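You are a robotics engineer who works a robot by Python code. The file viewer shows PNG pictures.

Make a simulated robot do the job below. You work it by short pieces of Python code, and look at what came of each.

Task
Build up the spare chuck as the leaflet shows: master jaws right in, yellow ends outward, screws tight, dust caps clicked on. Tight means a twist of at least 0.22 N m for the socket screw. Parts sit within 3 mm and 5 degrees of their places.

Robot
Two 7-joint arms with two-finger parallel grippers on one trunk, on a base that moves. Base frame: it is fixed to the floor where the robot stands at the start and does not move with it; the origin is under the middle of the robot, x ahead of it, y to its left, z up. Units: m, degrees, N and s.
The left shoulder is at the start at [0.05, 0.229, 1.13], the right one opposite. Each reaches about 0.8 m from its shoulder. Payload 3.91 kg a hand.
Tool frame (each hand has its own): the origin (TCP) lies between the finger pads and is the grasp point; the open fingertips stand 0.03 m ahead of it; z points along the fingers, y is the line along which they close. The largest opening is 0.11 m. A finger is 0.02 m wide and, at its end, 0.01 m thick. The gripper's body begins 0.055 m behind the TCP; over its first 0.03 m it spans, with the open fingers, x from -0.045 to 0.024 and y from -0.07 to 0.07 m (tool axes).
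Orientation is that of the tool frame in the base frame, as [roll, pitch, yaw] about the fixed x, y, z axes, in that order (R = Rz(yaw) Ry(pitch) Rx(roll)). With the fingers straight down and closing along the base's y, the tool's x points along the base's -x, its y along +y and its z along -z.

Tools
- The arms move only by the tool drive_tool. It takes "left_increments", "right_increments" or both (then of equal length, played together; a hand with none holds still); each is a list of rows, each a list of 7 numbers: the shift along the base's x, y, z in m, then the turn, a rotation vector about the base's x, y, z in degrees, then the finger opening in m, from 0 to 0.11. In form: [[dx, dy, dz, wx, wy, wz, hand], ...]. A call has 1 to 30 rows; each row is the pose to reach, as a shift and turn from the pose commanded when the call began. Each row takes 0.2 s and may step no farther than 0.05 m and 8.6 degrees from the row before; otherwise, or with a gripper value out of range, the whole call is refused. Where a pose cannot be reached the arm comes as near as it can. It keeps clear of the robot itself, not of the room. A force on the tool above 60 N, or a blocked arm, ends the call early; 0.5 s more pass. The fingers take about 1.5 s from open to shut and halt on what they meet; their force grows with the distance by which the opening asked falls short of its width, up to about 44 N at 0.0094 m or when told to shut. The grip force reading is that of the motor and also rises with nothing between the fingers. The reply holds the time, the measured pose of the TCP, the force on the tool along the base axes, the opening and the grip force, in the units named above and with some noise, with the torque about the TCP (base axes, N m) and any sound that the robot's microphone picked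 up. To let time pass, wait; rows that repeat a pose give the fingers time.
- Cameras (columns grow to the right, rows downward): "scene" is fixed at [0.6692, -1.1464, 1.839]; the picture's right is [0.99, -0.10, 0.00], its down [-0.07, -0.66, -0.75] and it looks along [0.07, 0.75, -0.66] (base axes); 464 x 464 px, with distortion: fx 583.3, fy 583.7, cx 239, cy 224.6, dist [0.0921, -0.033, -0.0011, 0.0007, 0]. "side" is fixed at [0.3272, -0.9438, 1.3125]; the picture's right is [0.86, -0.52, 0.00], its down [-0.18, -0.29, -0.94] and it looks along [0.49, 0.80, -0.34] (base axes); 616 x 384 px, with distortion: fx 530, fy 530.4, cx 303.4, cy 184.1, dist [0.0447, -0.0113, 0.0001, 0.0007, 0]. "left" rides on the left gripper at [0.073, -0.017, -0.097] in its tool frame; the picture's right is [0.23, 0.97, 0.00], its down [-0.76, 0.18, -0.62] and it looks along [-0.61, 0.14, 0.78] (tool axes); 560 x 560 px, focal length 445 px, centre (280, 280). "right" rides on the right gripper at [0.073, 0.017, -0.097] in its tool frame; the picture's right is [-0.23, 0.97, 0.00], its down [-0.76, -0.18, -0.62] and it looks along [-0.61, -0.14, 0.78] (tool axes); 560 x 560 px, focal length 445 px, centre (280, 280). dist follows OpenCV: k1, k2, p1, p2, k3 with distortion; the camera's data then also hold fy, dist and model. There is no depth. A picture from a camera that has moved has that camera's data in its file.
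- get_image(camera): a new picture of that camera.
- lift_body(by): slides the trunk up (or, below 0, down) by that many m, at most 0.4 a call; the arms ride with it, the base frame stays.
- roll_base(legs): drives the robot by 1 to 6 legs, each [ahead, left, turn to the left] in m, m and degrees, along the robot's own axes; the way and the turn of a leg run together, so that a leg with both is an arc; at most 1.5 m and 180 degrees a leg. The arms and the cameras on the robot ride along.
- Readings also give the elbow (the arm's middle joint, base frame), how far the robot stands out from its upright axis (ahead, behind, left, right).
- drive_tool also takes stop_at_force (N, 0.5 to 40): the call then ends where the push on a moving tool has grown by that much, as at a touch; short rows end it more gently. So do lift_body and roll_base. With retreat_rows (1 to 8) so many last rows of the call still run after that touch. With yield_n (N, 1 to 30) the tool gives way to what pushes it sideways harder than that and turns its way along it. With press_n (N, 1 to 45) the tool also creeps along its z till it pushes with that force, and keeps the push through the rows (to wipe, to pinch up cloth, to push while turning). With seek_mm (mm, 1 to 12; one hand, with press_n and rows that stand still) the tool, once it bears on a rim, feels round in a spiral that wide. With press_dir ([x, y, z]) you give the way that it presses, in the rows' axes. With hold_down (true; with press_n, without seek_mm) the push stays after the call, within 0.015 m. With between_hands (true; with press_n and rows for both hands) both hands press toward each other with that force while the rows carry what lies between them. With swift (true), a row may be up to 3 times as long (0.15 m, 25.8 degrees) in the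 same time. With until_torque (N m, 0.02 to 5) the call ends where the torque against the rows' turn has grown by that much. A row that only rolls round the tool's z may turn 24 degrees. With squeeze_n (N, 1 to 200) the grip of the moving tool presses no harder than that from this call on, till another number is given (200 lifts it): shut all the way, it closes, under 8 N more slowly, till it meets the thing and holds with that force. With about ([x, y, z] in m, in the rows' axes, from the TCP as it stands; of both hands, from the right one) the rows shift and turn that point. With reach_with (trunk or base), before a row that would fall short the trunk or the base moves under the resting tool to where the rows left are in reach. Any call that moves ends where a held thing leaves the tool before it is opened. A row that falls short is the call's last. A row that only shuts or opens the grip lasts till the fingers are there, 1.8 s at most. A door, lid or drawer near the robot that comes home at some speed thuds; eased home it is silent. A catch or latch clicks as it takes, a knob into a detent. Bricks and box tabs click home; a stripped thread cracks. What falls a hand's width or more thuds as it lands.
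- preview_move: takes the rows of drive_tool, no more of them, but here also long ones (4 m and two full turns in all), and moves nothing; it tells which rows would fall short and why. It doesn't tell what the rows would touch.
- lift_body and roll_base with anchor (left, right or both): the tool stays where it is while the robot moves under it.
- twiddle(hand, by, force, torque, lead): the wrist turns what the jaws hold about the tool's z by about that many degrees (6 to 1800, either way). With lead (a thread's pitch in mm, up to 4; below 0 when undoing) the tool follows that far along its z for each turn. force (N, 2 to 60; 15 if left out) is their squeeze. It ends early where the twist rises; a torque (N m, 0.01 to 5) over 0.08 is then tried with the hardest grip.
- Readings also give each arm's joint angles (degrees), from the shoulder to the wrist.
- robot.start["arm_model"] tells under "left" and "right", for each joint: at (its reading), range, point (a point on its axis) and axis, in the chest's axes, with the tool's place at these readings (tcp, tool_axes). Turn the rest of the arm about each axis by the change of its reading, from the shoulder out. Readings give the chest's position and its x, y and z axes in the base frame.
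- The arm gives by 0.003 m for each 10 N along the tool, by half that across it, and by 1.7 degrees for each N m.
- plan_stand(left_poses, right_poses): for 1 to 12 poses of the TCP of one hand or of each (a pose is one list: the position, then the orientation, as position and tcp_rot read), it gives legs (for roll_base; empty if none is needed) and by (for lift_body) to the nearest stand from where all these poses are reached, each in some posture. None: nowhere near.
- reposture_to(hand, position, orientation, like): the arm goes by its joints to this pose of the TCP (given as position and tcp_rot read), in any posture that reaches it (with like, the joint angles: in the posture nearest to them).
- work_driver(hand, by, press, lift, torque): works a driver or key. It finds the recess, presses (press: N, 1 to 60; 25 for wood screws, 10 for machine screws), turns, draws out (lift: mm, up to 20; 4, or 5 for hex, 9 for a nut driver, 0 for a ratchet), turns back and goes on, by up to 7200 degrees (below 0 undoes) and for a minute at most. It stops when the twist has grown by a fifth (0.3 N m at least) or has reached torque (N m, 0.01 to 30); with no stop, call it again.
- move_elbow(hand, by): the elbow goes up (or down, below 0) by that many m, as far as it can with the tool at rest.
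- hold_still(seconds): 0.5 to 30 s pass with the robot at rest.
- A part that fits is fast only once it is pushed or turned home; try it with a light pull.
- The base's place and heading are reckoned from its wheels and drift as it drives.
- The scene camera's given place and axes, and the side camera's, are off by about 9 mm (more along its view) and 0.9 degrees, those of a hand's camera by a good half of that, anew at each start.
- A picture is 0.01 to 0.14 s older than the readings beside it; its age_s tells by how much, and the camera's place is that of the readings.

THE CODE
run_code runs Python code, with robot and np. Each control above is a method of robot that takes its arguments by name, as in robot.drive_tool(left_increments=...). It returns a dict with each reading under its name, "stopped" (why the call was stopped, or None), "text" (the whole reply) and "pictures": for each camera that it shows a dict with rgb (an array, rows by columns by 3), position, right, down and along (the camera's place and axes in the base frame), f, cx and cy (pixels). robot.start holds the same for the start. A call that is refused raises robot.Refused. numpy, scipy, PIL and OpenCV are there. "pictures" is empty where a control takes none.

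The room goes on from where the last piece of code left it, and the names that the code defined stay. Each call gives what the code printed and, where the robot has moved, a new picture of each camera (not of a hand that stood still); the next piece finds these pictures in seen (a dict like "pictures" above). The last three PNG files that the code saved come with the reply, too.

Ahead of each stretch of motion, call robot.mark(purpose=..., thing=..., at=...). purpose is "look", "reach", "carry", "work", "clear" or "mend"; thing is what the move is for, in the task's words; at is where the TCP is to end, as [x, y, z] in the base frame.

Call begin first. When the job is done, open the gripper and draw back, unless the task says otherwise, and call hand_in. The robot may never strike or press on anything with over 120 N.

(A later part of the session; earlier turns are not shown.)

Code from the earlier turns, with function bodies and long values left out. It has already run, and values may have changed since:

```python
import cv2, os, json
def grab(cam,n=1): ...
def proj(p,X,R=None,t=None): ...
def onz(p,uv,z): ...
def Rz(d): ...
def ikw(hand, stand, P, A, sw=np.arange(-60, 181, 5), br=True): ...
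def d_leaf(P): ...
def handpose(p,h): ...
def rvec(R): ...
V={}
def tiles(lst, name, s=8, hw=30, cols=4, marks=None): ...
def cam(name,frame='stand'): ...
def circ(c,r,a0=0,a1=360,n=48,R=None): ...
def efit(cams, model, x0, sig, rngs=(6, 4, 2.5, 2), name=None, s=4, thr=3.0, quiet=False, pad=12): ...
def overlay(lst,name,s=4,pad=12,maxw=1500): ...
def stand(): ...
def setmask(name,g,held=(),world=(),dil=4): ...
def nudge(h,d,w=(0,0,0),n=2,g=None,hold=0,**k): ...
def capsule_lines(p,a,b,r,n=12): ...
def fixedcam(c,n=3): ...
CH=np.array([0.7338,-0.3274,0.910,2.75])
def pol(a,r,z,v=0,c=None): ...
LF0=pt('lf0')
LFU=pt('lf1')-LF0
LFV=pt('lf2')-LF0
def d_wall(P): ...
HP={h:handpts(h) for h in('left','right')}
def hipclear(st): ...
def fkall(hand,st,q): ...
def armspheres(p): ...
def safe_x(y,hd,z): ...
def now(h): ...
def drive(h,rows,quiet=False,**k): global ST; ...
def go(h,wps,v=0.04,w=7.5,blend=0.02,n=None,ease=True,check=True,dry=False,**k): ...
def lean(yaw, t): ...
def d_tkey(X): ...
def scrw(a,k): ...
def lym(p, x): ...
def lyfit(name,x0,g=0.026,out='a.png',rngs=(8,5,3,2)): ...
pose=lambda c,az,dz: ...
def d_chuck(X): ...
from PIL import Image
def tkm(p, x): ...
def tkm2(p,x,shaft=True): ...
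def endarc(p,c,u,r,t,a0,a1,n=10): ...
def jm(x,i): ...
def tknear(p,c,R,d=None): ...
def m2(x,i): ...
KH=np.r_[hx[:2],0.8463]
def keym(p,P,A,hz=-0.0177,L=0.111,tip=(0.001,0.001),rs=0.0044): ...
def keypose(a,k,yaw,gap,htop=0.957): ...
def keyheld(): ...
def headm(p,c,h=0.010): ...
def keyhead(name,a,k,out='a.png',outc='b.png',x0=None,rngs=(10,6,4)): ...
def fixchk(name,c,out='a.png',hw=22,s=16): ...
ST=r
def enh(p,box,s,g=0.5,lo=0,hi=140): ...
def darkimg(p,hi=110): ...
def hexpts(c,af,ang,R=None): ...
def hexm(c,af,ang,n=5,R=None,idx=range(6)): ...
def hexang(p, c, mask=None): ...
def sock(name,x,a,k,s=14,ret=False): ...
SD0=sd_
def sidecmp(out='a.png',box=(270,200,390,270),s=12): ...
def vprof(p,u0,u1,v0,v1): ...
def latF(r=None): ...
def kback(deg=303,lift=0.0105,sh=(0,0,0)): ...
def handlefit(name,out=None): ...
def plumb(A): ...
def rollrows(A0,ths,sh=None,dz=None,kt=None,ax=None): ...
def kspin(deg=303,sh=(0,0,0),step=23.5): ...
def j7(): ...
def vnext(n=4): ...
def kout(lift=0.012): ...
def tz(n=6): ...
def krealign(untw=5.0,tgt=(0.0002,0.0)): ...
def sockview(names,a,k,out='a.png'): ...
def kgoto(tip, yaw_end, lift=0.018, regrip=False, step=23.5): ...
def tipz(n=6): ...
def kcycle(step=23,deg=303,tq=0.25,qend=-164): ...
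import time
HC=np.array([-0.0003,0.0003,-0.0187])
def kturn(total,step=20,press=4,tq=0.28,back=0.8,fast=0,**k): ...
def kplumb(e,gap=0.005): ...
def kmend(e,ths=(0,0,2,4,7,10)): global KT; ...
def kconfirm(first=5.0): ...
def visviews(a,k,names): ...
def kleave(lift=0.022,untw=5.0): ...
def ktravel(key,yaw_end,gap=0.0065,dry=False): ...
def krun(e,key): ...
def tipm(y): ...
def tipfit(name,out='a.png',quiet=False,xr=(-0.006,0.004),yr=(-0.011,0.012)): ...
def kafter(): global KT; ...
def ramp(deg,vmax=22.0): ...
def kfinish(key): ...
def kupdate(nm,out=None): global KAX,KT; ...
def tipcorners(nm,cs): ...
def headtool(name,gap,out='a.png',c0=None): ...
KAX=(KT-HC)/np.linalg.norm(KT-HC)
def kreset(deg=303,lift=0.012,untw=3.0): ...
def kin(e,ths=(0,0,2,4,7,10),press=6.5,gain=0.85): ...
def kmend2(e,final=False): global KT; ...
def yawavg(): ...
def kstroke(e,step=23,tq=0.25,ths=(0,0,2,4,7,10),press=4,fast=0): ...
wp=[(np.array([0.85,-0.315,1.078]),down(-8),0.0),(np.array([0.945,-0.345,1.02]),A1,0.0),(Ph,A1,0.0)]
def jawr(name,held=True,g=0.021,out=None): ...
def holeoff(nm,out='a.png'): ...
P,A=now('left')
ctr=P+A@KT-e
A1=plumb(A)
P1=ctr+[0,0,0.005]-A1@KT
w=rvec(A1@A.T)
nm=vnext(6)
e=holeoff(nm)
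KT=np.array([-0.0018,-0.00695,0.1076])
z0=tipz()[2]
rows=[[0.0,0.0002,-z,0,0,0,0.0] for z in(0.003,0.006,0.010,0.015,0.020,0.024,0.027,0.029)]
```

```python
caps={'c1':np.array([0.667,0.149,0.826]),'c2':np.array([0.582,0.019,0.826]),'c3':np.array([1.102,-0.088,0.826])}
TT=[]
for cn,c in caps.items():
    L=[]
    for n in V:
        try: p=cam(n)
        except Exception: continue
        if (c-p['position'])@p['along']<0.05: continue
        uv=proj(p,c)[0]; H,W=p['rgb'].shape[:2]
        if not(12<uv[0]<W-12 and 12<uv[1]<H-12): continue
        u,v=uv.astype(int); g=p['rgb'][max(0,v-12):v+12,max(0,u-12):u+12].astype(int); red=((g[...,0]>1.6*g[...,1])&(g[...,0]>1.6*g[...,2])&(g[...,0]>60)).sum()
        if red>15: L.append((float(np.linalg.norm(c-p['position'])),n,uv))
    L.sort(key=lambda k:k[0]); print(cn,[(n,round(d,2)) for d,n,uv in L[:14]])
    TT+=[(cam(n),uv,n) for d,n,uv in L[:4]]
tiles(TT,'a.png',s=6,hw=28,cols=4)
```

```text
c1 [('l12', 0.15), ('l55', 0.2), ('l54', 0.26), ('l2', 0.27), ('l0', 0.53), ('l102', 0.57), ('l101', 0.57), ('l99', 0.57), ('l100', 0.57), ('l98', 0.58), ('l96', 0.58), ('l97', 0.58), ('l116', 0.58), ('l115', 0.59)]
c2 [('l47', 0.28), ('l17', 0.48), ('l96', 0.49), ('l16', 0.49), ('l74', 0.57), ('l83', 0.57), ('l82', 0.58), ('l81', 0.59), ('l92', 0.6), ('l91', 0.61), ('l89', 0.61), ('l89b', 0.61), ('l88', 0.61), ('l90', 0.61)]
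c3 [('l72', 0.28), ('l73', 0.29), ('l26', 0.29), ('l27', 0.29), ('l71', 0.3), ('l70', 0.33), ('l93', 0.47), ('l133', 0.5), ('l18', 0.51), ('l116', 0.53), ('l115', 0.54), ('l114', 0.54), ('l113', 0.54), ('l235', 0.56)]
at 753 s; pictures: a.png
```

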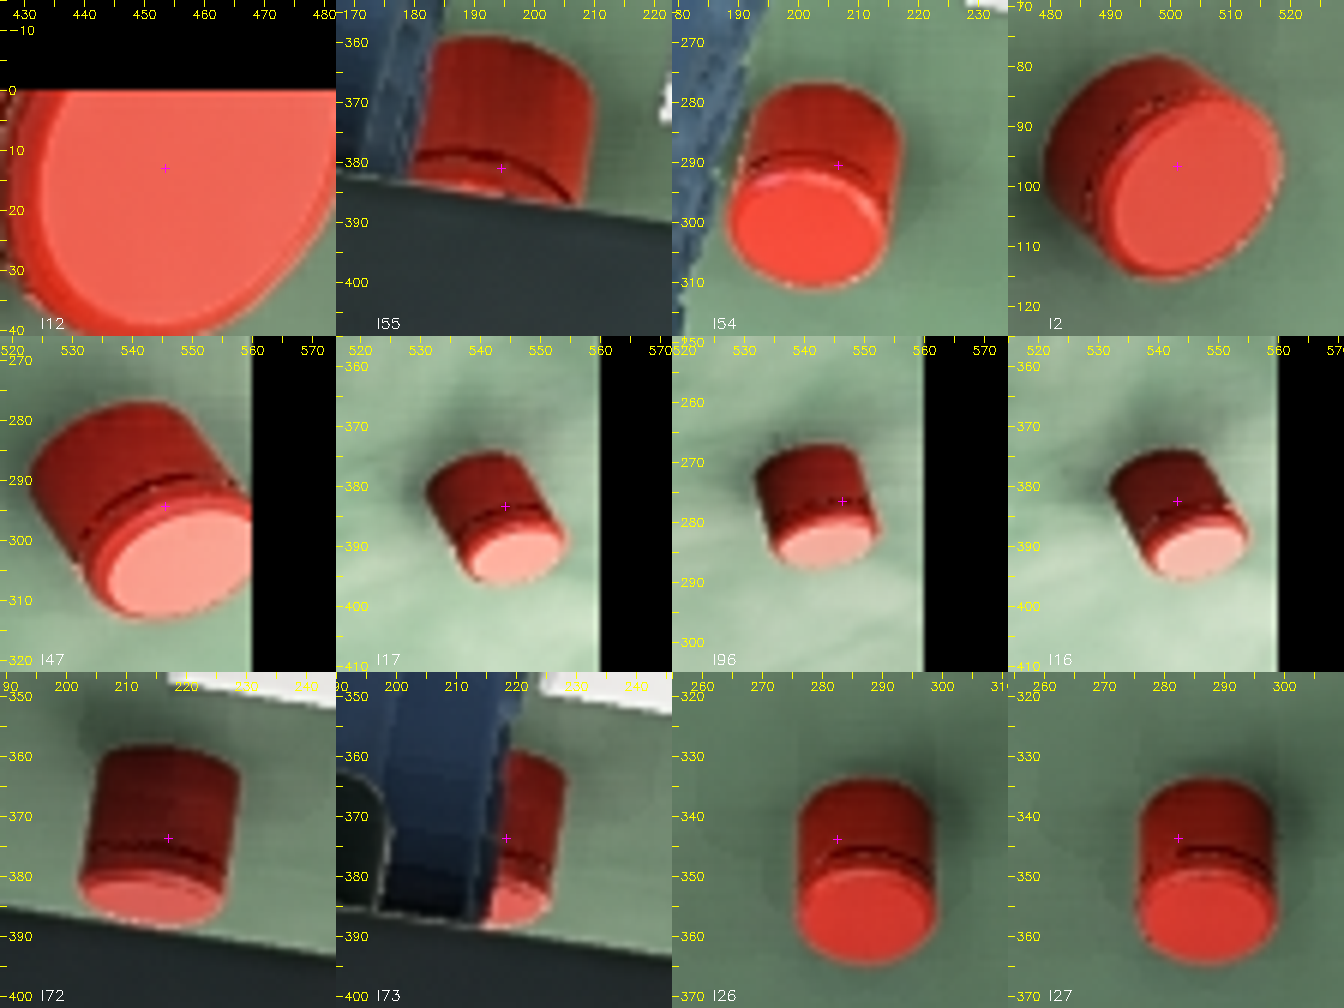

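```python
def redimg(p):
    q=dict(p); a=p['rgb'].astype(float)+8; y=np.clip(((a[...,0]-a[...,1])/(a[...,0]+a[...,1])+0.12)*600,0,255).astype(np.uint8); q['rgb']=np.dstack([y]*3); q.pop('_f',None); return q
def capm(p,c,r,h):
    # c: centre of the bottom
    c=np.array(c,float); w=np.array(p['position'])-c; az=np.degrees(np.arctan2(w[1],w[0]))
    return [circ(c+[0,0,h],r-0.0006,az+115,az+245,10),circ(c,r,az-75,az+75,10)]+capsule_lines(p,c+[0,0,0.001],c+[0,0,h-0.002],r,5)
def redcen(p,c,rad=20):
    uv=proj(p,c)[0]; g=p['rgb'].astype(int); red=(g[...,0]>1.4*g[...,1])&(g[...,0]>40); m=np.zeros(red.shape,np.uint8); cv2.circle(m,tuple(uv.astype(int).tolist()),rad,1,-1)
    b=np.argwhere(red&(m>0)).mean(0)[::-1]+0.5; return onz(p,b,c[2])
TT=[]
for n,cn in(('l26','c3'),('l27','c3'),('l72','c3'),('l71','c3'),('l70','c3'),('l143','c3'),('l140','c3'),('l54','c1'),('l2','c1'),('l17','c2'),('l96','c2')):
    p=cam(n); p.pop('mask',None); c=redcen(p,caps[cn],30)
    x=efit([redimg(p)],lambda x,i:capm(p,np.r_[x[:2],0.8195],x[2],x[3]),[c[0],c[1],0.007,0.013],[.002,.002,.001,.002],rngs=(4,2.5,1.5),quiet=True); print(n,cn,(x*1000).round(2)); TT.append((p,capm(p,np.r_[x[:2],0.8195],x[2],x[3])))
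overlay([TT[i] for i in(0,2,6,7,8)],'a.png',s=6,pad=6)
```

```text
l26 c3 [1105.88  -91.88    7.72   14.35]
l27 c3 [1105.93  -92.01    7.76   14.21]
l72 c3 [1102.5   -89.71    7.41   15.02]
l71 c3 [1103.95  -89.32    7.46   14.47]
l70 c3 [1101.89  -89.93    7.54   14.48]
l143 c3 [1106.17  -91.78    7.93   14.35]
l140 c3 [1106.36  -92.57    7.91   14.21]
l54 c1 [670.38 147.71   8.12  13.57]
l2 c1 [667.47 147.65   7.7   14.13]
l17 c2 [583.21  21.15   7.42  14.45]
l96 c2 [585.51  19.5    7.33  14.3 ]
at 753 s; pictures: a.png
```

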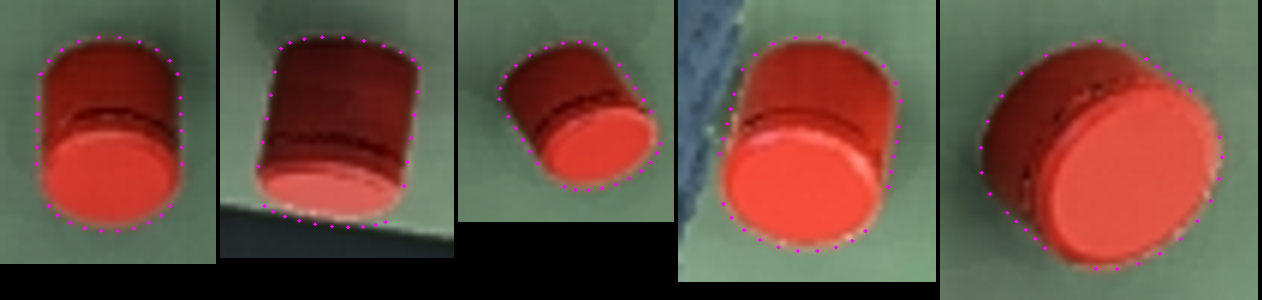

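```python
print(LF0,LFU,LFV)
ims=[np.array(Image.fromarray(cam('l144')['rgb']).crop((0,230,220,390)).resize((880,640),Image.BICUBIC)),np.array(Image.fromarray(cam('l162')['rgb']).crop((0,215,220,375)).resize((880,640),Image.BICUBIC))]
Image.fromarray(np.hstack(ims)).save('a.png')
sc2=fixedcam('scene',6); sd2=fixedcam('side',6)
Image.fromarray(np.hstack([np.array(Image.fromarray(SD0['rgb']).crop((310,90,440,250)).resize((780,960),Image.BICUBIC)),np.array(Image.fromarray(V['fx_scene']['rgb']).crop((250,130,380,290)).resize((780,960),Image.BICUBIC))])).save('b.png')
Image.fromarray(np.hstack([cam('l26')['rgb'],cam('l70')['rgb']])).resize((1680,840),Image.BICUBIC).save('c.png')
```

```text
[ 0.8299 -0.1877  0.8235] [-0.0253  0.4203  0.    ] [0.1513 0.0111 0.2608]
at 753 s; pictures: a.png, b.png, c.png
```

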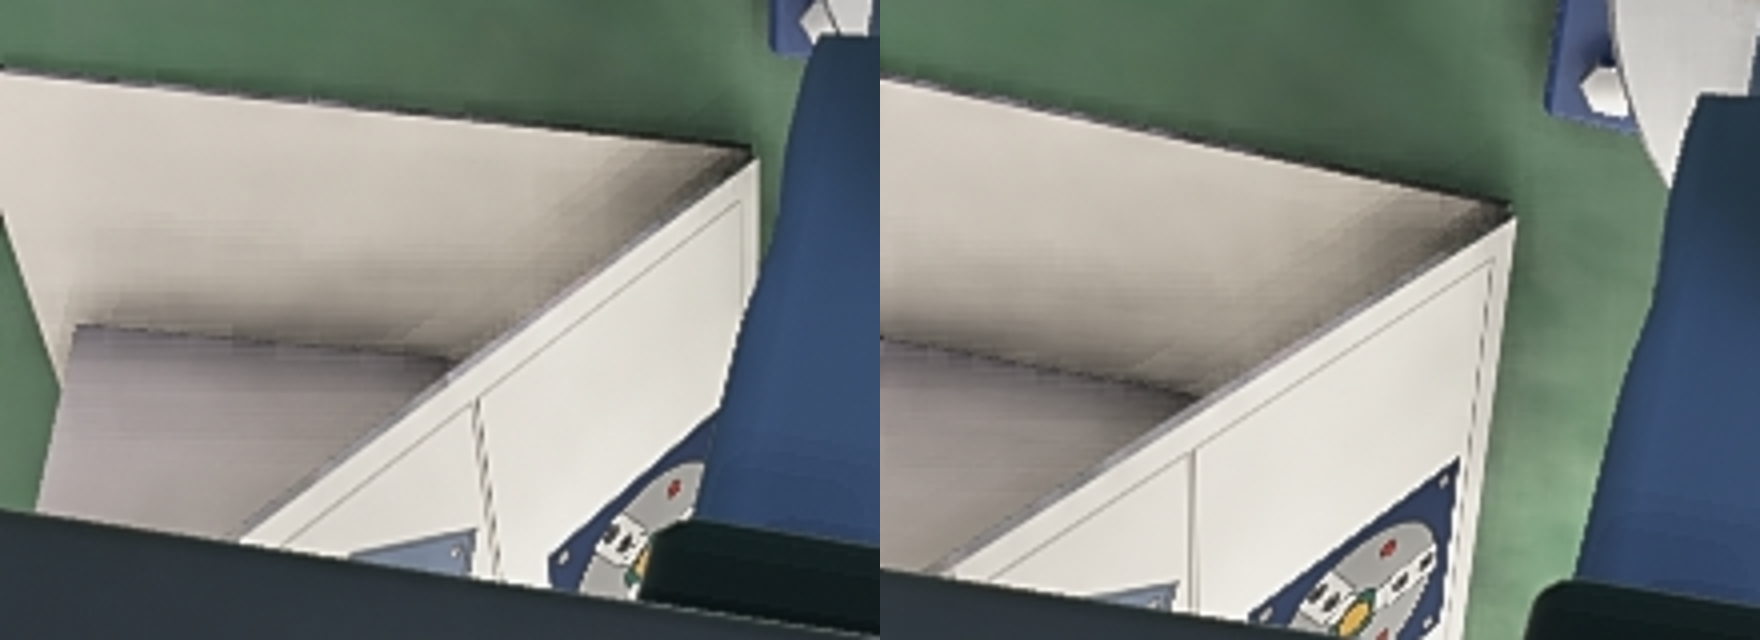

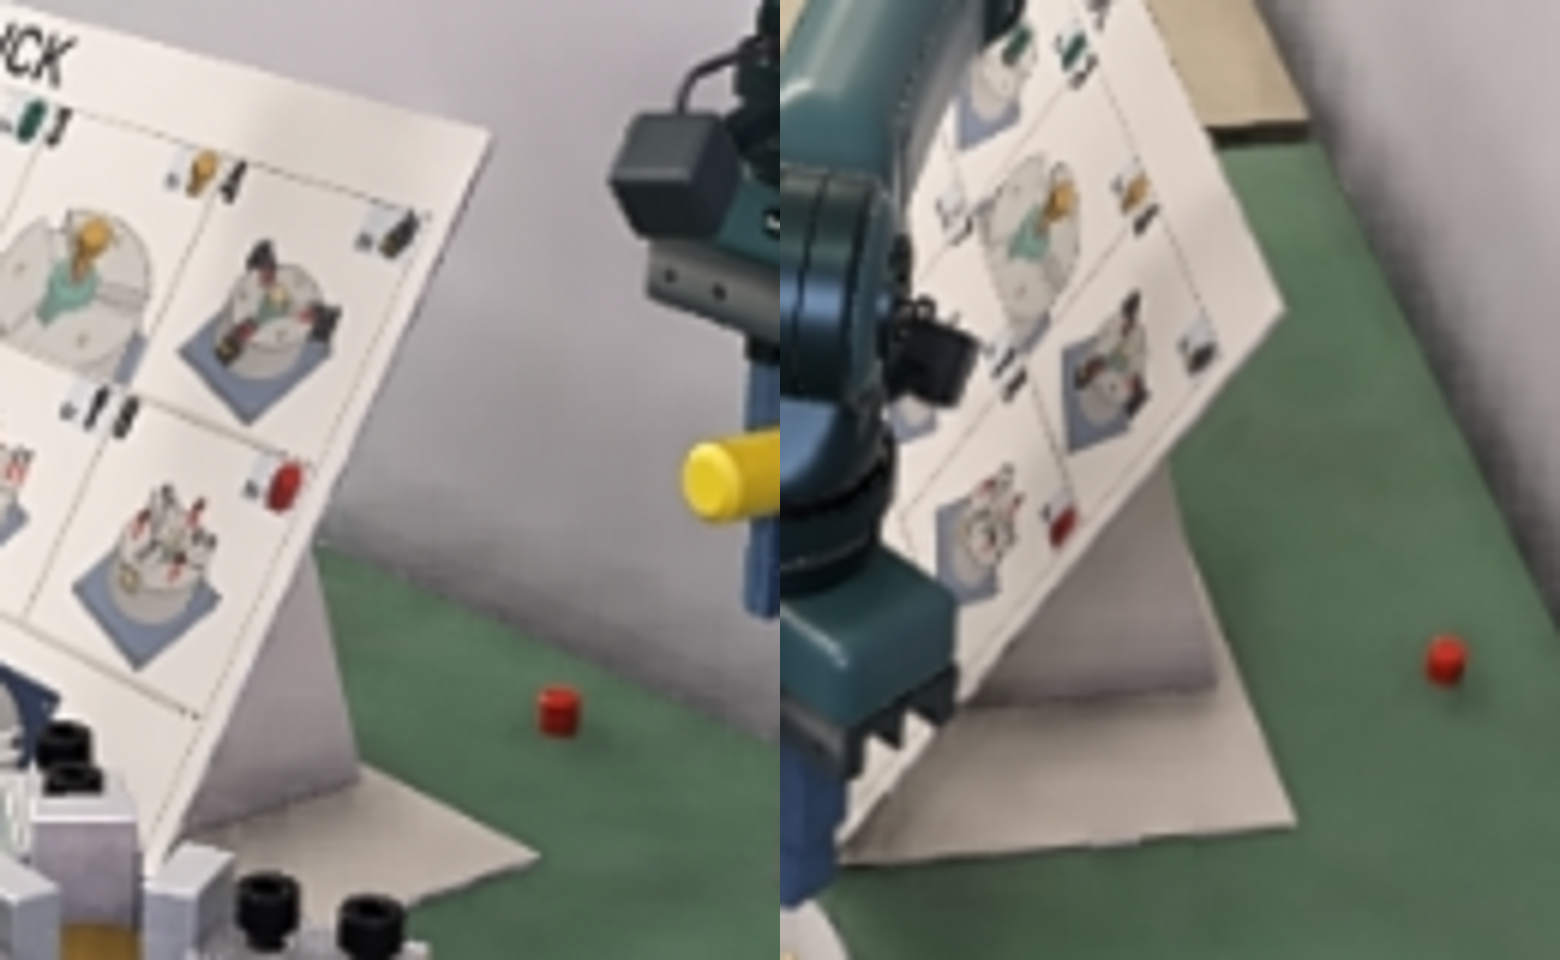

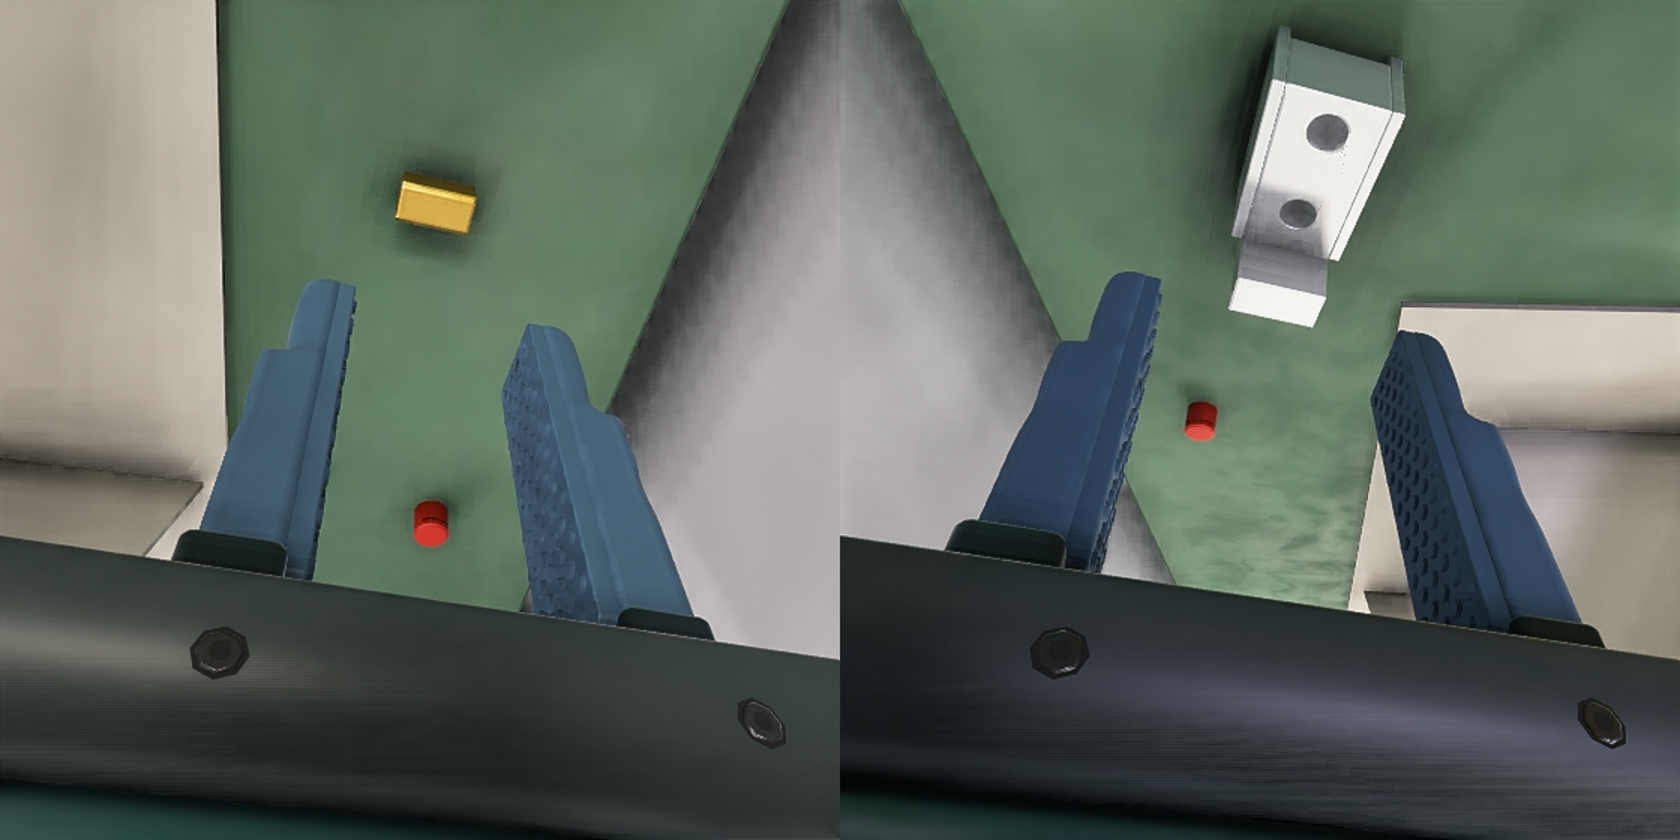

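```python
caps['c3']=np.array([1.1055,-0.0915,0.8195]); caps['c1']=np.array([0.668,0.148,0.8195]); caps['c2']=np.array([0.584,0.020,0.8195])
print(onz(cam('l144'),(76/4,230+325/4),0.8225),onz(cam('l26'),(202/1.5,483/1.5),0.8225))
RIB=np.array([[0.83+(1.012-0.83)*a+(0.945-0.83)*b,-0.095+0.01*a+0.007*b,0.82+0.20*b] for a in np.linspace(0,1,14) for b in np.linspace(0,1,14) if a+b<=1.001])
def d_rib(X): return np.linalg.norm(X[:,None,:]-RIB[None],axis=2).min(1)
def d_block(X):
    d=np.maximum(np.maximum(np.array([0.886,-0.474,0.8])-X,X-np.array([1.035,-0.318,0.8463])),0); return np.linalg.norm(d,axis=1)
def cappose(c,yaw,t,corner=0.003,along=0.0):
    # TCP so that the lowest fingertip corner is 'corner' above the cap's bottom and 'along' beyond the cap's axis
    A=lean(yaw,t); tip=np.array([[0.0095,0,0.0296],[-0.0095,0,0.0296]])@A.T; k=tip[np.argmin(tip[:,2])]; u=Rz(yaw)@[1,0,0]
    return np.array(c)+[0,0,corner]+along*u-k,A
def allclear(P,A,p,h='left'):
    hp,hr=HP[h]; Xh=P+hp@A.T; Xa,ra=armspheres(p); X=np.r_[Xh,Xa]; rr=np.r_[hr,ra]
    return np.array([(d_leaf(Xa)-ra).min(),(d_leaf(Xh)-hr).min(),(d_wall(X)+0.015-rr).min(),(d_tkey(X)-rr).min(),(d_rib(Xh)-hr).min(),(d_chuck(Xa)-ra).min(),(d_block(X)-rr).min()])
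res=[]
t0=time.time()
for yaw in(45,55,65,75,85):
    for t in(30,40,50,60):
        P,A=cappose(caps['c3'],yaw,t); hp,hr=HP['left']; Xh=P+hp@A.T
        hc=min((d_leaf(Xh)-hr).min(),(d_wall(Xh)+0.015-hr).min(),(d_tkey(Xh)-hr).min(),(d_rib(Xh)-hr).min()); print(yaw,t,'hand clear %.3f'%hc,'lowest body z %.3f'%(Xh[:,2]-hr)[hp[:,2]<-0.05].min())
        if hc<0.012: continue
        for y in(-0.2,-0.27,-0.34,-0.41):
            for hd in(-90,-78,-62):
                for z in(1.12,1.19,1.26):
                    st_=(safe_x(y,hd,z),y,hd,z)
                    for s_,q,E,W,S,m in ikw('left',st_,P,A,np.arange(-30,121,15),br=False):
                        if m<5 or q[5]<-200: continue
                        c=allclear(*fkall('left',st_,q)); res.append((c.min(),yaw,t,y,hd,z,s_,q.round(0).astype(int).tolist(),round(m),c.round(3).tolist()))
print(time.time()-t0,len(res))
res.sort(key=lambda k:-k[0])
for k in res[:15]: print(k)
```

```text
[ 1.0097 -0.094   0.8225] [ 1.0084 -0.0935  0.8225]
45 30 hand clear 0.027 lowest body z 0.886
45 40 hand clear 0.018 lowest body z 0.861
45 50 hand clear 0.011 lowest body z 0.835
45 60 hand clear 0.014 lowest body z 0.808
55 30 hand clear 0.021 lowest body z 0.886
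55 40 hand clear 0.027 lowest body z 0.861
55 50 hand clear 0.028 lowest body z 0.835
55 60 hand clear 0.030 lowest body z 0.808
65 30 hand clear 0.013 lowest body z 0.886
65 40 hand clear 0.020 lowest body z 0.861
65 50 hand clear 0.027 lowest body z 0.835
65 60 hand clear 0.031 lowest body z 0.808
75 30 hand clear 0.006 lowest body z 0.886
75 40 hand clear 0.010 lowest body z 0.861
75 50 hand clear 0.015 lowest body z 0.835
75 60 hand clear 0.019 lowest body z 0.808
85 30 hand clear 0.001 lowest body z 0.886
85 40 hand clear 0.003 lowest body z 0.861
85 50 hand clear 0.005 lowest body z 0.835
85 60 hand clear 0.007 lowest body z 0.808
13.378080368041992 7770
(np.float64(0.031373050781753), 65, 60, -0.34, -78, 1.26, np.int64(0), [12, 80, -102, 48, -103, 47, -36], 45, [0.061, 0.091, 0.031, 0.036, 0.04, 0.142, 0.057])
(np.float64(0.031372159098627), 65, 60, -0.41, -78, 1.12, np.int64(-15), [-10, 105, -94, 73, -102, 34, -31], 42, [0.084, 0.091, 0.031, 0.036, 0.04, 0.134, 0.057])
(np.float64(0.03137187141464636), 65, 60, -0.27, -78, 1.26, np.int64(15), [23, 79, -100, 50, -108, 57, -38], 47, [0.037, 0.091, 0.031, 0.036, 0.04, 0.147, 0.057])
(np.float64(0.03137147736061096), 65, 60, -0.34, -78, 1.26, np.int64(15), [-20, 78, -57, 48, -115, 53, -39], 46, [0.048, 0.091, 0.031, 0.036, 0.04, 0.142, 0.057])
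(np.float64(0.031370042835552885), 65, 60, -0.41, -78, 1.26, np.int64(-15), [-3, 77, -100, 42, -94, 36, -39], 40, [0.079, 0.091, 0.031, 0.036, 0.04, 0.133, 0.057])
(np.float64(0.03136967265198753), 65, 60, -0.41, -78, 1.12, np.int64(0), [22, 107, -113, 73, -110, 42, -35], 34, [0.069, 0.091, 0.031, 0.036, 0.04, 0.135, 0.057])
(np.float64(0.03136946387332761), 65, 60, -0.27, -90, 1.26, np.int64(-15), [-6, 80, -97, 50, -88, 42, -34], 48, [0.07, 0.091, 0.031, 0.036, 0.04, 0.142, 0.057])
(np.float64(0.031368347417170754), 65, 60, -0.41, -78, 1.26, np.int64(0), [-25, 76, -64, 42, -107, 41, -40], 40, [0.07, 0.091, 0.031, 0.036, 0.04, 0.133, 0.057])
(np.float64(0.03136814617235128), 65, 60, -0.2, -90, 1.26, np.int64(0), [7, 80, -97, 50, -94, 53, -36], 48, [0.049, 0.091, 0.031, 0.036, 0.04, 0.147, 0.057])
(np.float64(0.03136712275432251), 65, 60, -0.27, -90, 1.19, np.int64(-15), [-10, 94, -93, 66, -92, 40, -31], 53, [0.074, 0.091, 0.031, 0.036, 0.04, 0.146, 0.057])
(np.float64(0.03136585164384786), 65, 60, -0.34, -90, 1.26, np.int64(-30), [-18, 76, -97, 45, -80, 32, -37], 43, [0.086, 0.091, 0.031, 0.035, 0.04, 0.134, 0.057])
(np.float64(0.03136577965192499), 65, 60, -0.34, -78, 1.12, np.int64(15), [25, 107, -101, 77, -114, 56, -38], 40, [0.04, 0.091, 0.031, 0.036, 0.04, 0.135, 0.057])
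(np.float64(0.031365454858319645), 65, 60, -0.34, -90, 1.12, np.int64(-15), [23, 107, -129, 75, -101, 35, -30], 18, [0.083, 0.091, 0.031, 0.036, 0.04, 0.134, 0.057])
(np.float64(0.03136529055279446), 65, 60, -0.2, -90, 1.26, np.int64(15), [-27, 79, -50, 50, -106, 59, -37], 39, [0.034, 0.091, 0.031, 0.036, 0.04, 0.149, 0.057])
(np.float64(0.031365016111012715), 65, 60, -0.27, -90, 1.26, np.int64(0), [-37, 78, -52, 50, -101, 48, -35], 29, [0.058, 0.091, 0.031, 0.036, 0.04, 0.145, 0.057])
at 753 s; pictures: none, as the robot has not moved
```

```python
st0=stand()
for yaw,t in((50,30),(55,40),(57,45),(60,48)):
    P,A=cappose(caps['c3'],yaw,t); print('== yaw',yaw,'t',t,P.round(3))
    for st_ in [st0]+[(safe_x(y,hd,z),y,hd,z) for y,hd,z in((-0.085,-90,1.26),(-0.18,-78,1.26),(-0.25,-78,1.26),(-0.32,-78,1.26),(-0.40,-78,1.26),(-0.32,-78,1.19),(-0.40,-78,1.19))]:
        o={}
        for s_,q,E,W,S,m in ikw('left',st_,P,A,np.arange(-60,91,15),br=False):
            if m<8 or q[5]<0: continue
            c=allclear(*fkall('left',st_,q)); 
            if s_ not in o or m>o[s_][1]: o[s_]=(c[0],m,q)
        print('  ',np.round(st_,3),' '.join('%d:%d'%(s_,o[s_][0]*1000) for s_ in sorted(o)), 'J4',[round(o[s_][2][3]) for s_ in sorted(o)][:1])
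```

```text
== yaw 50 t 30 [ 1.101 -0.097  0.853]
   [  0.31   -0.082 -78.244   1.258] -60:-14 45:-26 60:-26 75:-27 90:-28 J4 [56]
   [  0.321  -0.085 -90.      1.26 ] 0:-16 15:-16 75:-27 90:-26 J4 [60]
   [  0.316  -0.18  -78.      1.26 ] 15:-17 60:-27 75:-28 90:-29 J4 [61]
   [  0.319  -0.25  -78.      1.26 ] 0:-16 75:-28 90:-28 J4 [59]
   [  0.323  -0.32  -78.      1.26 ] 75:-26 90:-26 J4 [54]
   [  0.327  -0.4   -78.      1.26 ] -30:3 -15:-3 75:-26 90:-25 J4 [41]
   [  0.323  -0.32  -78.      1.19 ] -30:2 -15:-7 0:-19 15:-25 30:-27 45:-26 60:-27 75:-28 90:-29 J4 [65]
   [  0.327  -0.4   -78.      1.19 ] 45:-26 60:-26 75:-25 90:-26 J4 [55]
== yaw 55 t 40 [ 1.099 -0.101  0.851]
   [  0.31   -0.082 -78.244   1.258] 30:-29 45:-27 60:-26 75:-28 90:-29 J4 [53]
   [  0.321  -0.085 -90.      1.26 ] 60:-26 75:-26 90:-27 J4 [59]
   [  0.316  -0.18  -78.      1.26 ] 30:-27 45:-28 60:-29 75:-29 90:-28 J4 [61]
   [  0.319  -0.25  -78.      1.26 ] 75:-26 90:-26 J4 [61]
   [  0.323  -0.32  -78.      1.26 ] 75:-27 90:-27 J4 [58]
   [  0.327  -0.4   -78.      1.26 ] -30:29 -15:22 90:-14 J4 [49]
   [  0.323  -0.32  -78.      1.19 ] -45:37 -30:28 -15:17 0:4 15:-8 30:-20 45:-28 60:-29 75:-29 90:-27 J4 [70]
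   [  0.327  -0.4   -78.      1.19 ] -30:33 -15:24 45:-14 60:-19 75:-22 90:-23 J4 [62]
== yaw 57 t 45 [ 1.098 -0.103  0.85 ]
   [  0.31   -0.082 -78.244   1.258] 30:-28 45:-26 60:-29 75:-28 90:-27 J4 [51]
   [  0.321  -0.085 -90.      1.26 ] 15:-14 30:-26 45:-26 60:-28 75:-29 90:-29 J4 [57]
   [  0.316  -0.18  -78.      1.26 ] 30:-22 45:-28 60:-27 75:-26 90:-26 J4 [59]
   [  0.319  -0.25  -78.      1.26 ] 15:-2 60:-27 75:-27 90:-27 J4 [61]
   [  0.323  -0.32  -78.      1.26 ] 0:17 75:-22 J4 [58]
   [  0.327  -0.4   -78.      1.26 ] -30:43 -15:35 75:-4 90:-3 J4 [50]
   [  0.323  -0.32  -78.      1.19 ] -60:54 -45:49 -30:42 -15:31 0:17 15:3 30:-9 45:-19 60:-25 75:-26 90:-26 J4 [71]
   [  0.327  -0.4   -78.      1.19 ] -45:53 -30:46 -15:37 0:26 45:-4 60:-10 75:-13 90:-13 J4 [64]
== yaw 60 t 48 [ 1.098 -0.105  0.849]
   [  0.31   -0.082 -78.244   1.258] 30:-23 45:-29 60:-26 75:-27 90:-28 J4 [46]
   [  0.321  -0.085 -90.      1.26 ] 15:-6 30:-19 45:-28 60:-26 75:-26 90:-26 J4 [54]
   [  0.316  -0.18  -78.      1.26 ] 30:-14 45:-26 60:-29 75:-29 90:-29 J4 [56]
   [  0.319  -0.25  -78.      1.26 ] 15:6 30:-6 45:-17 60:-23 75:-26 J4 [58]
   [  0.323  -0.32  -78.      1.26 ] 0:28 60:-11 75:-15 J4 [56]
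   [  0.327  -0.4   -78.      1.26 ] -30:54 -15:46 0:37 75:5 J4 [49]
   [  0.323  -0.32  -78.      1.19 ] -60:65 -45:61 -30:53 -15:42 0:28 15:13 30:0 45:-12 60:-20 75:-25 90:-25 J4 [69]
   [  0.327  -0.4   -78.      1.19 ] -30:58 -15:48 0:37 60:-2 75:-5 90:-6 J4 [63]
at 753 s; pictures: none, as the robot has not moved
```

```python
for yaw,t in((57,45),(62,47),(66,48)):
    P,A=cappose(caps['c3'],yaw,t); hp,hr=HP['left']; Xh=P+hp@A.T; print('== yaw',yaw,'t',t,P.round(3),'body z %.3f'%(Xh[:,2]-hr)[hp[:,2]<-0.05].min())
    for st_ in [(safe_x(y,hd,z),y,hd,z) for y,hd,z in((-0.36,-78,1.19),(-0.42,-78,1.19),(-0.48,-78,1.19),(-0.42,-78,1.13),(-0.48,-78,1.13),(-0.54,-78,1.13),(-0.48,-65,1.16),(-0.56,-65,1.16),(-0.56,-50,1.16))]:
        o={}
        for s_,q,E,W,S,m in ikw('left',st_,P,A,np.arange(-45,91,15),br=False):
            if m<8 or q[5]<0: continue
            c=allclear(*fkall('left',st_,q)); 
            if s_ not in o or m>o[s_][1]: o[s_]=(c,m,q)
        if o: print('  ',np.round(st_,3),' '.join('%d:%d/%d'%(s_,o[s_][0][0]*1000,o[s_][0][3]*1000) for s_ in sorted(o)), 'q',[o[s_][2].round(0).astype(int).tolist() for s_ in sorted(o) if s_==0],'wall',[round(o[s_][0][2],3) for s_ in o][:1])
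```

```text
== yaw 57 t 45 [ 1.098 -0.103  0.85 ] body z 0.848
   [  0.325  -0.36  -78.      1.19 ] -45:51/80 -30:44/81 -15:34/81 0:22/81 15:9/81 30:-2/81 45:-12/81 60:-19/81 75:-23/81 90:-23/81 q [[27, 102, -117, 68, -100, 27, -49]] wall [np.float64(0.032)]
   [  0.328  -0.42  -78.      1.19 ] -45:53/77 -30:47/81 -15:38/81 45:0/81 60:-5/81 75:-8/81 90:-8/81 q [] wall [np.float64(0.032)]
   [  0.331  -0.48  -78.      1.19 ] -45:54/72 60:10/81 75:8/81 90:9/81 q [] wall [np.float64(0.032)]
   [  0.336  -0.42  -78.      1.13 ] -30:49/81 -15:40/81 0:29/81 15:16/81 30:5/81 45:-4/81 60:-10/81 75:-14/81 q [[32, 112, -124, 71, -96, 23, -59]] wall [np.float64(0.032)]
   [  0.339  -0.48  -78.      1.13 ] -30:52/78 15:26/81 30:17/81 45:10/81 60:4/81 75:1/81 q [] wall [np.float64(0.032)]
   [  0.342  -0.54  -78.      1.13 ] 45:25/81 60:21/81 75:20/81 q [] wall [np.float64(0.032)]
   [  0.325  -0.48  -65.      1.16 ] -45:54/74 -30:48/81 -15:39/81 0:29/81 15:19/81 30:9/81 45:1/81 60:-4/81 75:-7/81 90:-7/81 q [[-4, 101, -86, 61, -90, 22, -66]] wall [np.float64(0.032)]
   [  0.329  -0.56  -65.      1.16 ] -30:50/75 -15:45/81 60:17/81 75:16/81 90:16/81 q [] wall [np.float64(0.032)]
   [  0.327  -0.56  -50.      1.16 ] -45:52/71 15:24/81 30:17/81 60:7/81 75:4/81 90:4/81 q [] wall [np.float64(0.032)]
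== yaw 62 t 47 [ 1.098 -0.105  0.85 ] body z 0.843
   [  0.325  -0.36  -78.      1.19 ] -45:65/69 -30:57/70 -15:47/70 0:34/70 15:20/70 30:7/70 45:-3/70 60:-10/70 75:-15/70 90:-16/70 q [[23, 100, -113, 65, -95, 32, -49]] wall [np.float64(0.028)]
   [  0.328  -0.42  -78.      1.19 ] -30:60/70 -15:52/70 60:4/70 75:0/70 90:0/70 q [] wall [np.float64(0.028)]
   [  0.331  -0.48  -78.      1.19 ] -45:68/62 60:21/70 75:19/70 90:20/70 q [] wall [np.float64(0.028)]
   [  0.336  -0.42  -78.      1.13 ] -45:69/62 -30:63/70 -15:53/70 0:41/70 15:28/70 30:15/70 45:5/70 60:-2/70 75:-6/70 90:-8/70 q [[31, 110, -122, 70, -93, 28, -57]] wall [np.float64(0.028)]
   [  0.339  -0.48  -78.      1.13 ] -45:70/57 -30:66/67 30:28/70 45:20/70 60:14/70 75:11/70 q [] wall [np.float64(0.028)]
   [  0.342  -0.54  -78.      1.13 ] 45:37/70 60:33/70 75:31/70 90:31/70 q [] wall [np.float64(0.028)]
   [  0.325  -0.48  -65.      1.16 ] -45:67/63 -30:61/70 -15:52/70 0:42/70 15:31/70 30:20/70 45:11/70 60:5/70 75:1/70 90:1/70 q [[-13, 100, -77, 59, -88, 28, -63]] wall [np.float64(0.028)]
   [  0.329  -0.56  -65.      1.16 ] -15:59/70 60:29/70 75:27/70 90:28/70 q [] wall [np.float64(0.028)]
   [  0.327  -0.56  -50.      1.16 ] 45:22/70 60:18/70 75:15/70 90:15/70 q [] wall [np.float64(0.028)]
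== yaw 66 t 48 [ 1.099 -0.106  0.849] body z 0.840
   [  0.325  -0.36  -78.      1.19 ] -30:66/65 -15:55/65 0:42/65 15:27/65 60:-5/65 75:-10/65 90:-12/65 q [[20, 98, -110, 62, -90, 35, -51]] wall [np.float64(0.024)]
   [  0.328  -0.42  -78.      1.19 ] -30:70/65 -15:60/65 60:10/65 75:7/65 90:6/65 q [] wall [np.float64(0.024)]
   [  0.331  -0.48  -78.      1.19 ] -45:78/55 -30:73/63 60:30/65 75:27/65 90:28/65 q [] wall [np.float64(0.024)]
   [  0.336  -0.42  -78.      1.13 ] -45:80/55 -30:73/65 -15:63/65 0:50/65 15:36/65 30:22/65 45:11/65 60:2/65 75:-1/65 90:-3/65 q [[30, 109, -121, 67, -89, 31, -58]] wall [np.float64(0.024)]
   [  0.339  -0.48  -78.      1.13 ] -45:81/51 -30:76/60 30:36/65 45:27/65 60:21/65 75:17/65 90:17/65 q [] wall [np.float64(0.024)]
   [  0.342  -0.54  -78.      1.13 ] 45:45/65 60:42/65 75:40/65 90:40/63 q [] wall [np.float64(0.024)]
   [  0.325  -0.48  -65.      1.16 ] -45:77/57 -30:71/65 -15:61/65 0:51/65 15:39/65 30:28/65 45:19/65 60:12/65 75:8/65 90:7/65 q [[-21, 99, -69, 57, -84, 31, -63]] wall [np.float64(0.024)]
   [  0.329  -0.56  -65.      1.16 ] -15:68/63 75:36/65 90:37/65 q [] wall [np.float64(0.024)]
   [  0.327  -0.56  -50.      1.16 ] 45:31/65 60:26/65 75:23/65 90:23/65 q [] wall [np.float64(0.024)]
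at 753 s; pictures: none, as the robot has not moved
```

```python
print([n for n in V if n.startswith('r')])
ims=[cam(n)['rgb'] for n in [n for n in V if n.startswith('r')][:3]]
q=grab('right',2); ims.append(q['rgb'])
Image.fromarray(np.vstack([np.hstack(ims[:2]),np.hstack(ims[2:4])])).save('a.png')
for n in [n for n in V if n.startswith('r')][:3]: print(n,np.round(cam(n)['position'],2))
```

```text
['r0', 'r1', 'r2', 'r3', 'r4', 'r5', 'r6', 'r7', 'r8', 'r9', 'r10', 'r11', 'r12', 'r13', 'r14', 'r15', 'r16', 'r17']
r0 [ 0.3  -0.13  1.23]
r1 [ 0.66 -0.34  1.23]
r2 [ 0.79 -0.51  1.17]
at 753 s; pictures: a.png
```

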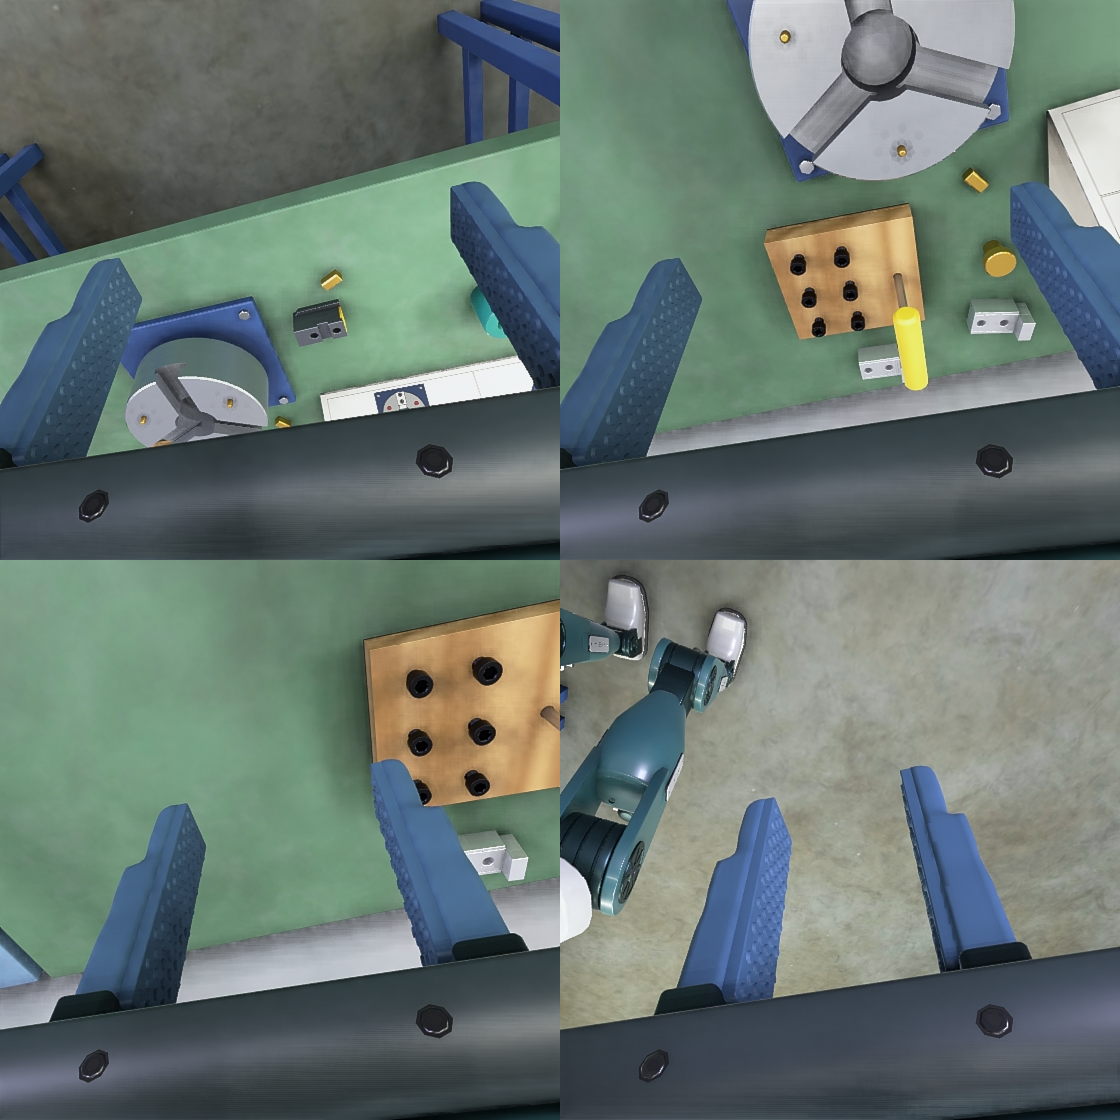

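```python
p=cam('r0'); print('leg',onz(p,(35,150),0.0),'other',onz(p,(445,20),0.0), 'bench end',onz(cam('r2'),(45,420),0.8195))
def nip(a): return pol(a,0.062,0.9102)
ST3=(safe_x(-0.52,-78,1.14),-0.52,-78,1.14); print(ST3,hipclear(ST3))
def jawclear(Xh,hr):
    d=[]
    for a in(60,-60,180):
        Y=(Xh-CH[:3])@Rz(CH[3]+a); 
        for lo,hi in(([0.018,-0.0175,0],[0.092,0.0175,0.032]),([0.016,-0.015,0],[0.034,0.015,0.049]),([0.038,-0.009,0],[0.085,0.009,0.042])):
            d.append((np.linalg.norm(np.maximum(np.maximum(np.array(lo)-Y,Y-np.array(hi)),0),axis=1)-hr).min())
    return min(d)
for st_ in(ST3,(0.14,-0.09,-48,1.16)):
  print('stand',st_)
  for a in(0,120,240):
    for dy in(-60,-30,0,30,60):
        yaw=CH[3]+a+180+dy; P,A=cappose(nip(a),yaw,47); hp,hr=HP['left']; Xh=P+hp@A.T; best=None
        for s_,q,E,W,S,m in ikw('left',st_,P,A,np.arange(0,121,15),br=False):
            if q[5]<0 or m<8: continue
            c=allclear(*fkall('left',st_,q))
            if best is None or min(m,30)-abs(s_-75)*0.1>best[0]: best=(min(m,30)-abs(s_-75)*0.1,s_,q.round(0).astype(int).tolist(),round(m),c.round(3).tolist())
        print('  nip',a,'yaw %.0f'%(((yaw+180)%360)-180),'jaw %.3f'%jawclear(Xh,hr),best[1:] if best else None)
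```

```text
leg [ 0.618  -0.9033  0.    ] other [0.5611 0.2326 0.    ] bench end [ 1.2032 -0.9249  0.8195]
(np.float64(0.3408936531850793), -0.52, -78, 1.14) 0.014009201963663842
stand (np.float64(0.3408936531850793), -0.52, -78, 1.14)
  nip 0 yaw 123 jaw -0.004 (np.int64(15), [18, 139, -95, 125, -70, 65, -9], 8, [0.251, 0.124, 0.268, 0.014, 0.212, 0.119, 0.087])
  nip 0 yaw 153 jaw -0.001 (np.int64(0), [8, 133, -101, 109, -36, 65, -19], 14, [0.184, 0.113, 0.212, -0.002, 0.199, 0.131, 0.087])
  nip 0 yaw -177 jaw 0.008 (np.int64(0), [20, 131, -116, 98, -19, 76, -13], 16, [0.105, 0.078, 0.191, 0.017, 0.165, 0.136, 0.089])
  nip 0 yaw -147 jaw -0.001 (np.int64(0), [32, 134, -131, 92, -4, 81, -3], 13, [0.04, 0.022, 0.211, 0.014, 0.114, 0.131, 0.099])
  nip 0 yaw -117 jaw -0.004 None
  nip 120 yaw -117 jaw -0.004 None
  nip 120 yaw -87 jaw -0.001 None
  nip 120 yaw -57 jaw 0.008 None
  nip 120 yaw -27 jaw -0.001 None
  nip 120 yaw 3 jaw -0.004 None
  nip 240 yaw 3 jaw -0.004 None
  nip 240 yaw 33 jaw -0.001 None
  nip 240 yaw 63 jaw 0.008 None
  nip 240 yaw 93 jaw -0.001 None
  nip 240 yaw 123 jaw -0.004 None
stand (0.14, -0.09, -48, 1.16)
  nip 0 yaw 123 jaw -0.004 None
  nip 0 yaw 153 jaw -0.001 None
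  nip 0 yaw -177 jaw 0.008 None
  nip 0 yaw -147 jaw -0.001 None
  nip 0 yaw -117 jaw -0.004 (np.int64(75), [87, 49, -105, 49, -31, 66, 93], 42, [0.059, 0.029, 0.267, 0.048, 0.082, 0.119, 0.091])
  nip 120 yaw -117 jaw -0.004 (np.int64(75), [95, 68, -113, 88, -39, 49, 104], 34, [0.138, 0.109, 0.36, 0.148, 0.119, 0.119, 0.164])
  nip 120 yaw -87 jaw -0.001 (np.int64(45), [-45, 125, 10, 108, 22, 7, 77], 21, [0.205, 0.124, 0.413, 0.18, 0.165, 0.131, 0.168])
  nip 120 yaw -57 jaw 0.008 (np.int64(90), [60, 74, -75, 121, -140, 49, -126], 23, [0.251, 0.148, 0.442, 0.189, 0.185, 0.136, 0.175])
  nip 120 yaw -27 jaw -0.001 (np.int64(75), [98, 58, -118, 122, -147, 73, -78], 17, [0.263, 0.151, 0.455, 0.201, 0.206, 0.131, 0.188])
  nip 120 yaw 3 jaw -0.004 (np.int64(75), [95, 43, -113, 111, -134, 95, -56], 20, [0.267, 0.161, 0.464, 0.197, 0.212, 0.119, 0.187])
  nip 240 yaw 3 jaw -0.004 (np.int64(75), [92, 25, -109, 86, -130, 92, -63], 23, [0.291, 0.218, 0.468, 0.189, 0.293, 0.117, 0.182])
  nip 240 yaw 33 jaw -0.001 (np.int64(60), [95, 8, -122, 59, -105, 97, -49], 18, [0.346, 0.229, 0.456, 0.183, 0.302, 0.129, 0.169])
  nip 240 yaw 63 jaw 0.008 None
  nip 240 yaw 93 jaw -0.001 None
  nip 240 yaw 123 jaw -0.004 None
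at 753 s; pictures: none, as the robot has not moved
```

```python
hp,hr=HP['left']
print(np.unique(np.round(np.c_[hp,hr],3),axis=0)[:, :].tolist())
```

```text
[[-0.045, -0.028, -0.105, 0.0], [-0.045, -0.028, -0.085, 0.0], [-0.045, -0.028, -0.07, 0.0], [-0.045, -0.028, -0.06, 0.0], [-0.045, -0.028, -0.055, 0.0], [-0.045, -0.014, -0.085, 0.0], [-0.045, -0.014, -0.07, 0.0], [-0.045, -0.014, -0.055, 0.0], [-0.045, 0.0, -0.085, 0.0], [-0.045, 0.0, -0.07, 0.0], [-0.045, 0.0, -0.055, 0.0], [-0.045, 0.014, -0.085, 0.0], [-0.045, 0.014, -0.07, 0.0], [-0.045, 0.014, -0.055, 0.0], [-0.045, 0.028, -0.105, 0.0], [-0.045, 0.028, -0.085, 0.0], [-0.045, 0.028, -0.07, 0.0], [-0.045, 0.028, -0.06, 0.0], [-0.045, 0.028, -0.055, 0.0], [-0.024, -0.07, -0.055, 0.0], [-0.024, -0.056, -0.1, 0.0], [-0.024, -0.056, -0.078, 0.0], [-0.024, -0.056, -0.055, 0.0], [-0.024, -0.042, -0.055, 0.0], [-0.024, -0.028, -0.1, 0.0], [-0.024, -0.028, -0.085, 0.0], [-0.024, -0.028, -0.078, 0.0], [-0.024, -0.028, -0.07, 0.0], [-0.024, -0.028, -0.055, 0.0], [-0.024, -0.014, -0.085, 0.0], [-0.024, -0.014, -0.07, 0.0], [-0.024, -0.014, -0.055, 0.0], [-0.024, 0.0, -0.1, 0.0], [-0.024, 0.0, -0.085, 0.0], [-0.024, 0.0, -0.078, 0.0], [-0.024, 0.0, -0.07, 0.0], [-0.024, 0.0, -0.055, 0.0], [-0.024, 0.014, -0.085, 0.0], [-0.024, 0.014, -0.07, 0.0], [-0.024, 0.014, -0.055, 0.0], [-0.024, 0.028, -0.1, 0.0], [-0.024, 0.028, -0.085, 0.0], [-0.024, 0.028, -0.078, 0.0], [-0.024, 0.028, -0.07, 0.0], [-0.024, 0.028, -0.055, 0.0], [-0.024, 0.042, -0.055, 0.0], [-0.024, 0.056, -0.1, 0.0], [-0.024, 0.056, -0.078, 0.0], [-0.024, 0.056, -0.055, 0.0], [-0.024, 0.07, -0.055, 0.0], [-0.012, -0.025, -0.045, 0.0], [-0.012, -0.025, -0.03, 0.0], [-0.012, -0.025, -0.015, 0.0], [-0.012, -0.025, 0.0, 0.0], [-0.012, -0.025, 0.015, 0.0], [-0.012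, -0.025, 0.03, 0.0], [-0.012, 0.025, -0.045, 0.0], [-0.012, 0.025, -0.03, 0.0], [-0.012, 0.025, -0.015, 0.0], [-0.012, 0.025, 0.0, 0.0], [-0.012, 0.025, 0.015, 0.0], [-0.012, 0.025, 0.03, 0.0], [0.0, -0.03, -0.03, 0.01], [0.0, -0.03, 0.0, 0.01], [0.0, -0.03, 0.025, 0.01], [0.0, 0.0, -0.19, 0.045], [0.0, 0.0, -0.16, 0.036], [0.0, 0.0, -0.135, 0.035], [0.0, 0.0, -0.11, 0.033], [0.0, 0.03, -0.03, 0.01], [0.0, 0.03, 0.0, 0.01], [0.0, 0.03, 0.025, 0.01], [0.012, -0.025, -0.045, 0.0], [0.012, -0.025, -0.03, 0.0], [0.012, -0.025, -0.015, 0.0], [0.012, -0.025, 0.0, 0.0], [0.012, -0.025, 0.015, 0.0], [0.012, -0.025, 0.03, 0.0], [0.012, 0.025, -0.045, 0.0], [0.012, 0.025, -0.03, 0.0], [0.012, 0.025, -0.015, 0.0], [0.012, 0.025, 0.0, 0.0], [0.012, 0.025, 0.015, 0.0], [0.012, 0.025, 0.03, 0.0], [0.024, -0.07, -0.055, 0.0], [0.024, -0.056, -0.1, 0.0], [0.024, -0.056, -0.078, 0.0], [0.024, -0.056, -0.055, 0.0], [0.024, -0.042, -0.055, 0.0], [0.024, -0.028, -0.1, 0.0], [0.024, -0.028, -0.078, 0.0], [0.024, -0.028, -0.055, 0.0], [0.024, -0.014, -0.055, 0.0], [0.024, 0.0, -0.1, 0.0], [0.024, 0.0, -0.078, 0.0], [0.024, 0.0, -0.055, 0.0], [0.024, 0.014, -0.055, 0.0], [0.024, 0.028, -0.1, 0.0], [0.024, 0.028, -0.078, 0.0], [0.024, 0.028, -0.055, 0.0], [0.024, 0.042, -0.055, 0.0], [0.024, 0.056, -0.1, 0.0], [0.024, 0.056, -0.078, 0.0], [0.024, 0.056, -0.055, 0.0], [0.024, 0.07, -0.055, 0.0], [0.05, -0.012, -0.125, 0.015], [0.083, -0.02, -0.11, 0.021]]
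at 753 s; pictures: none, as the robot has not moved
```

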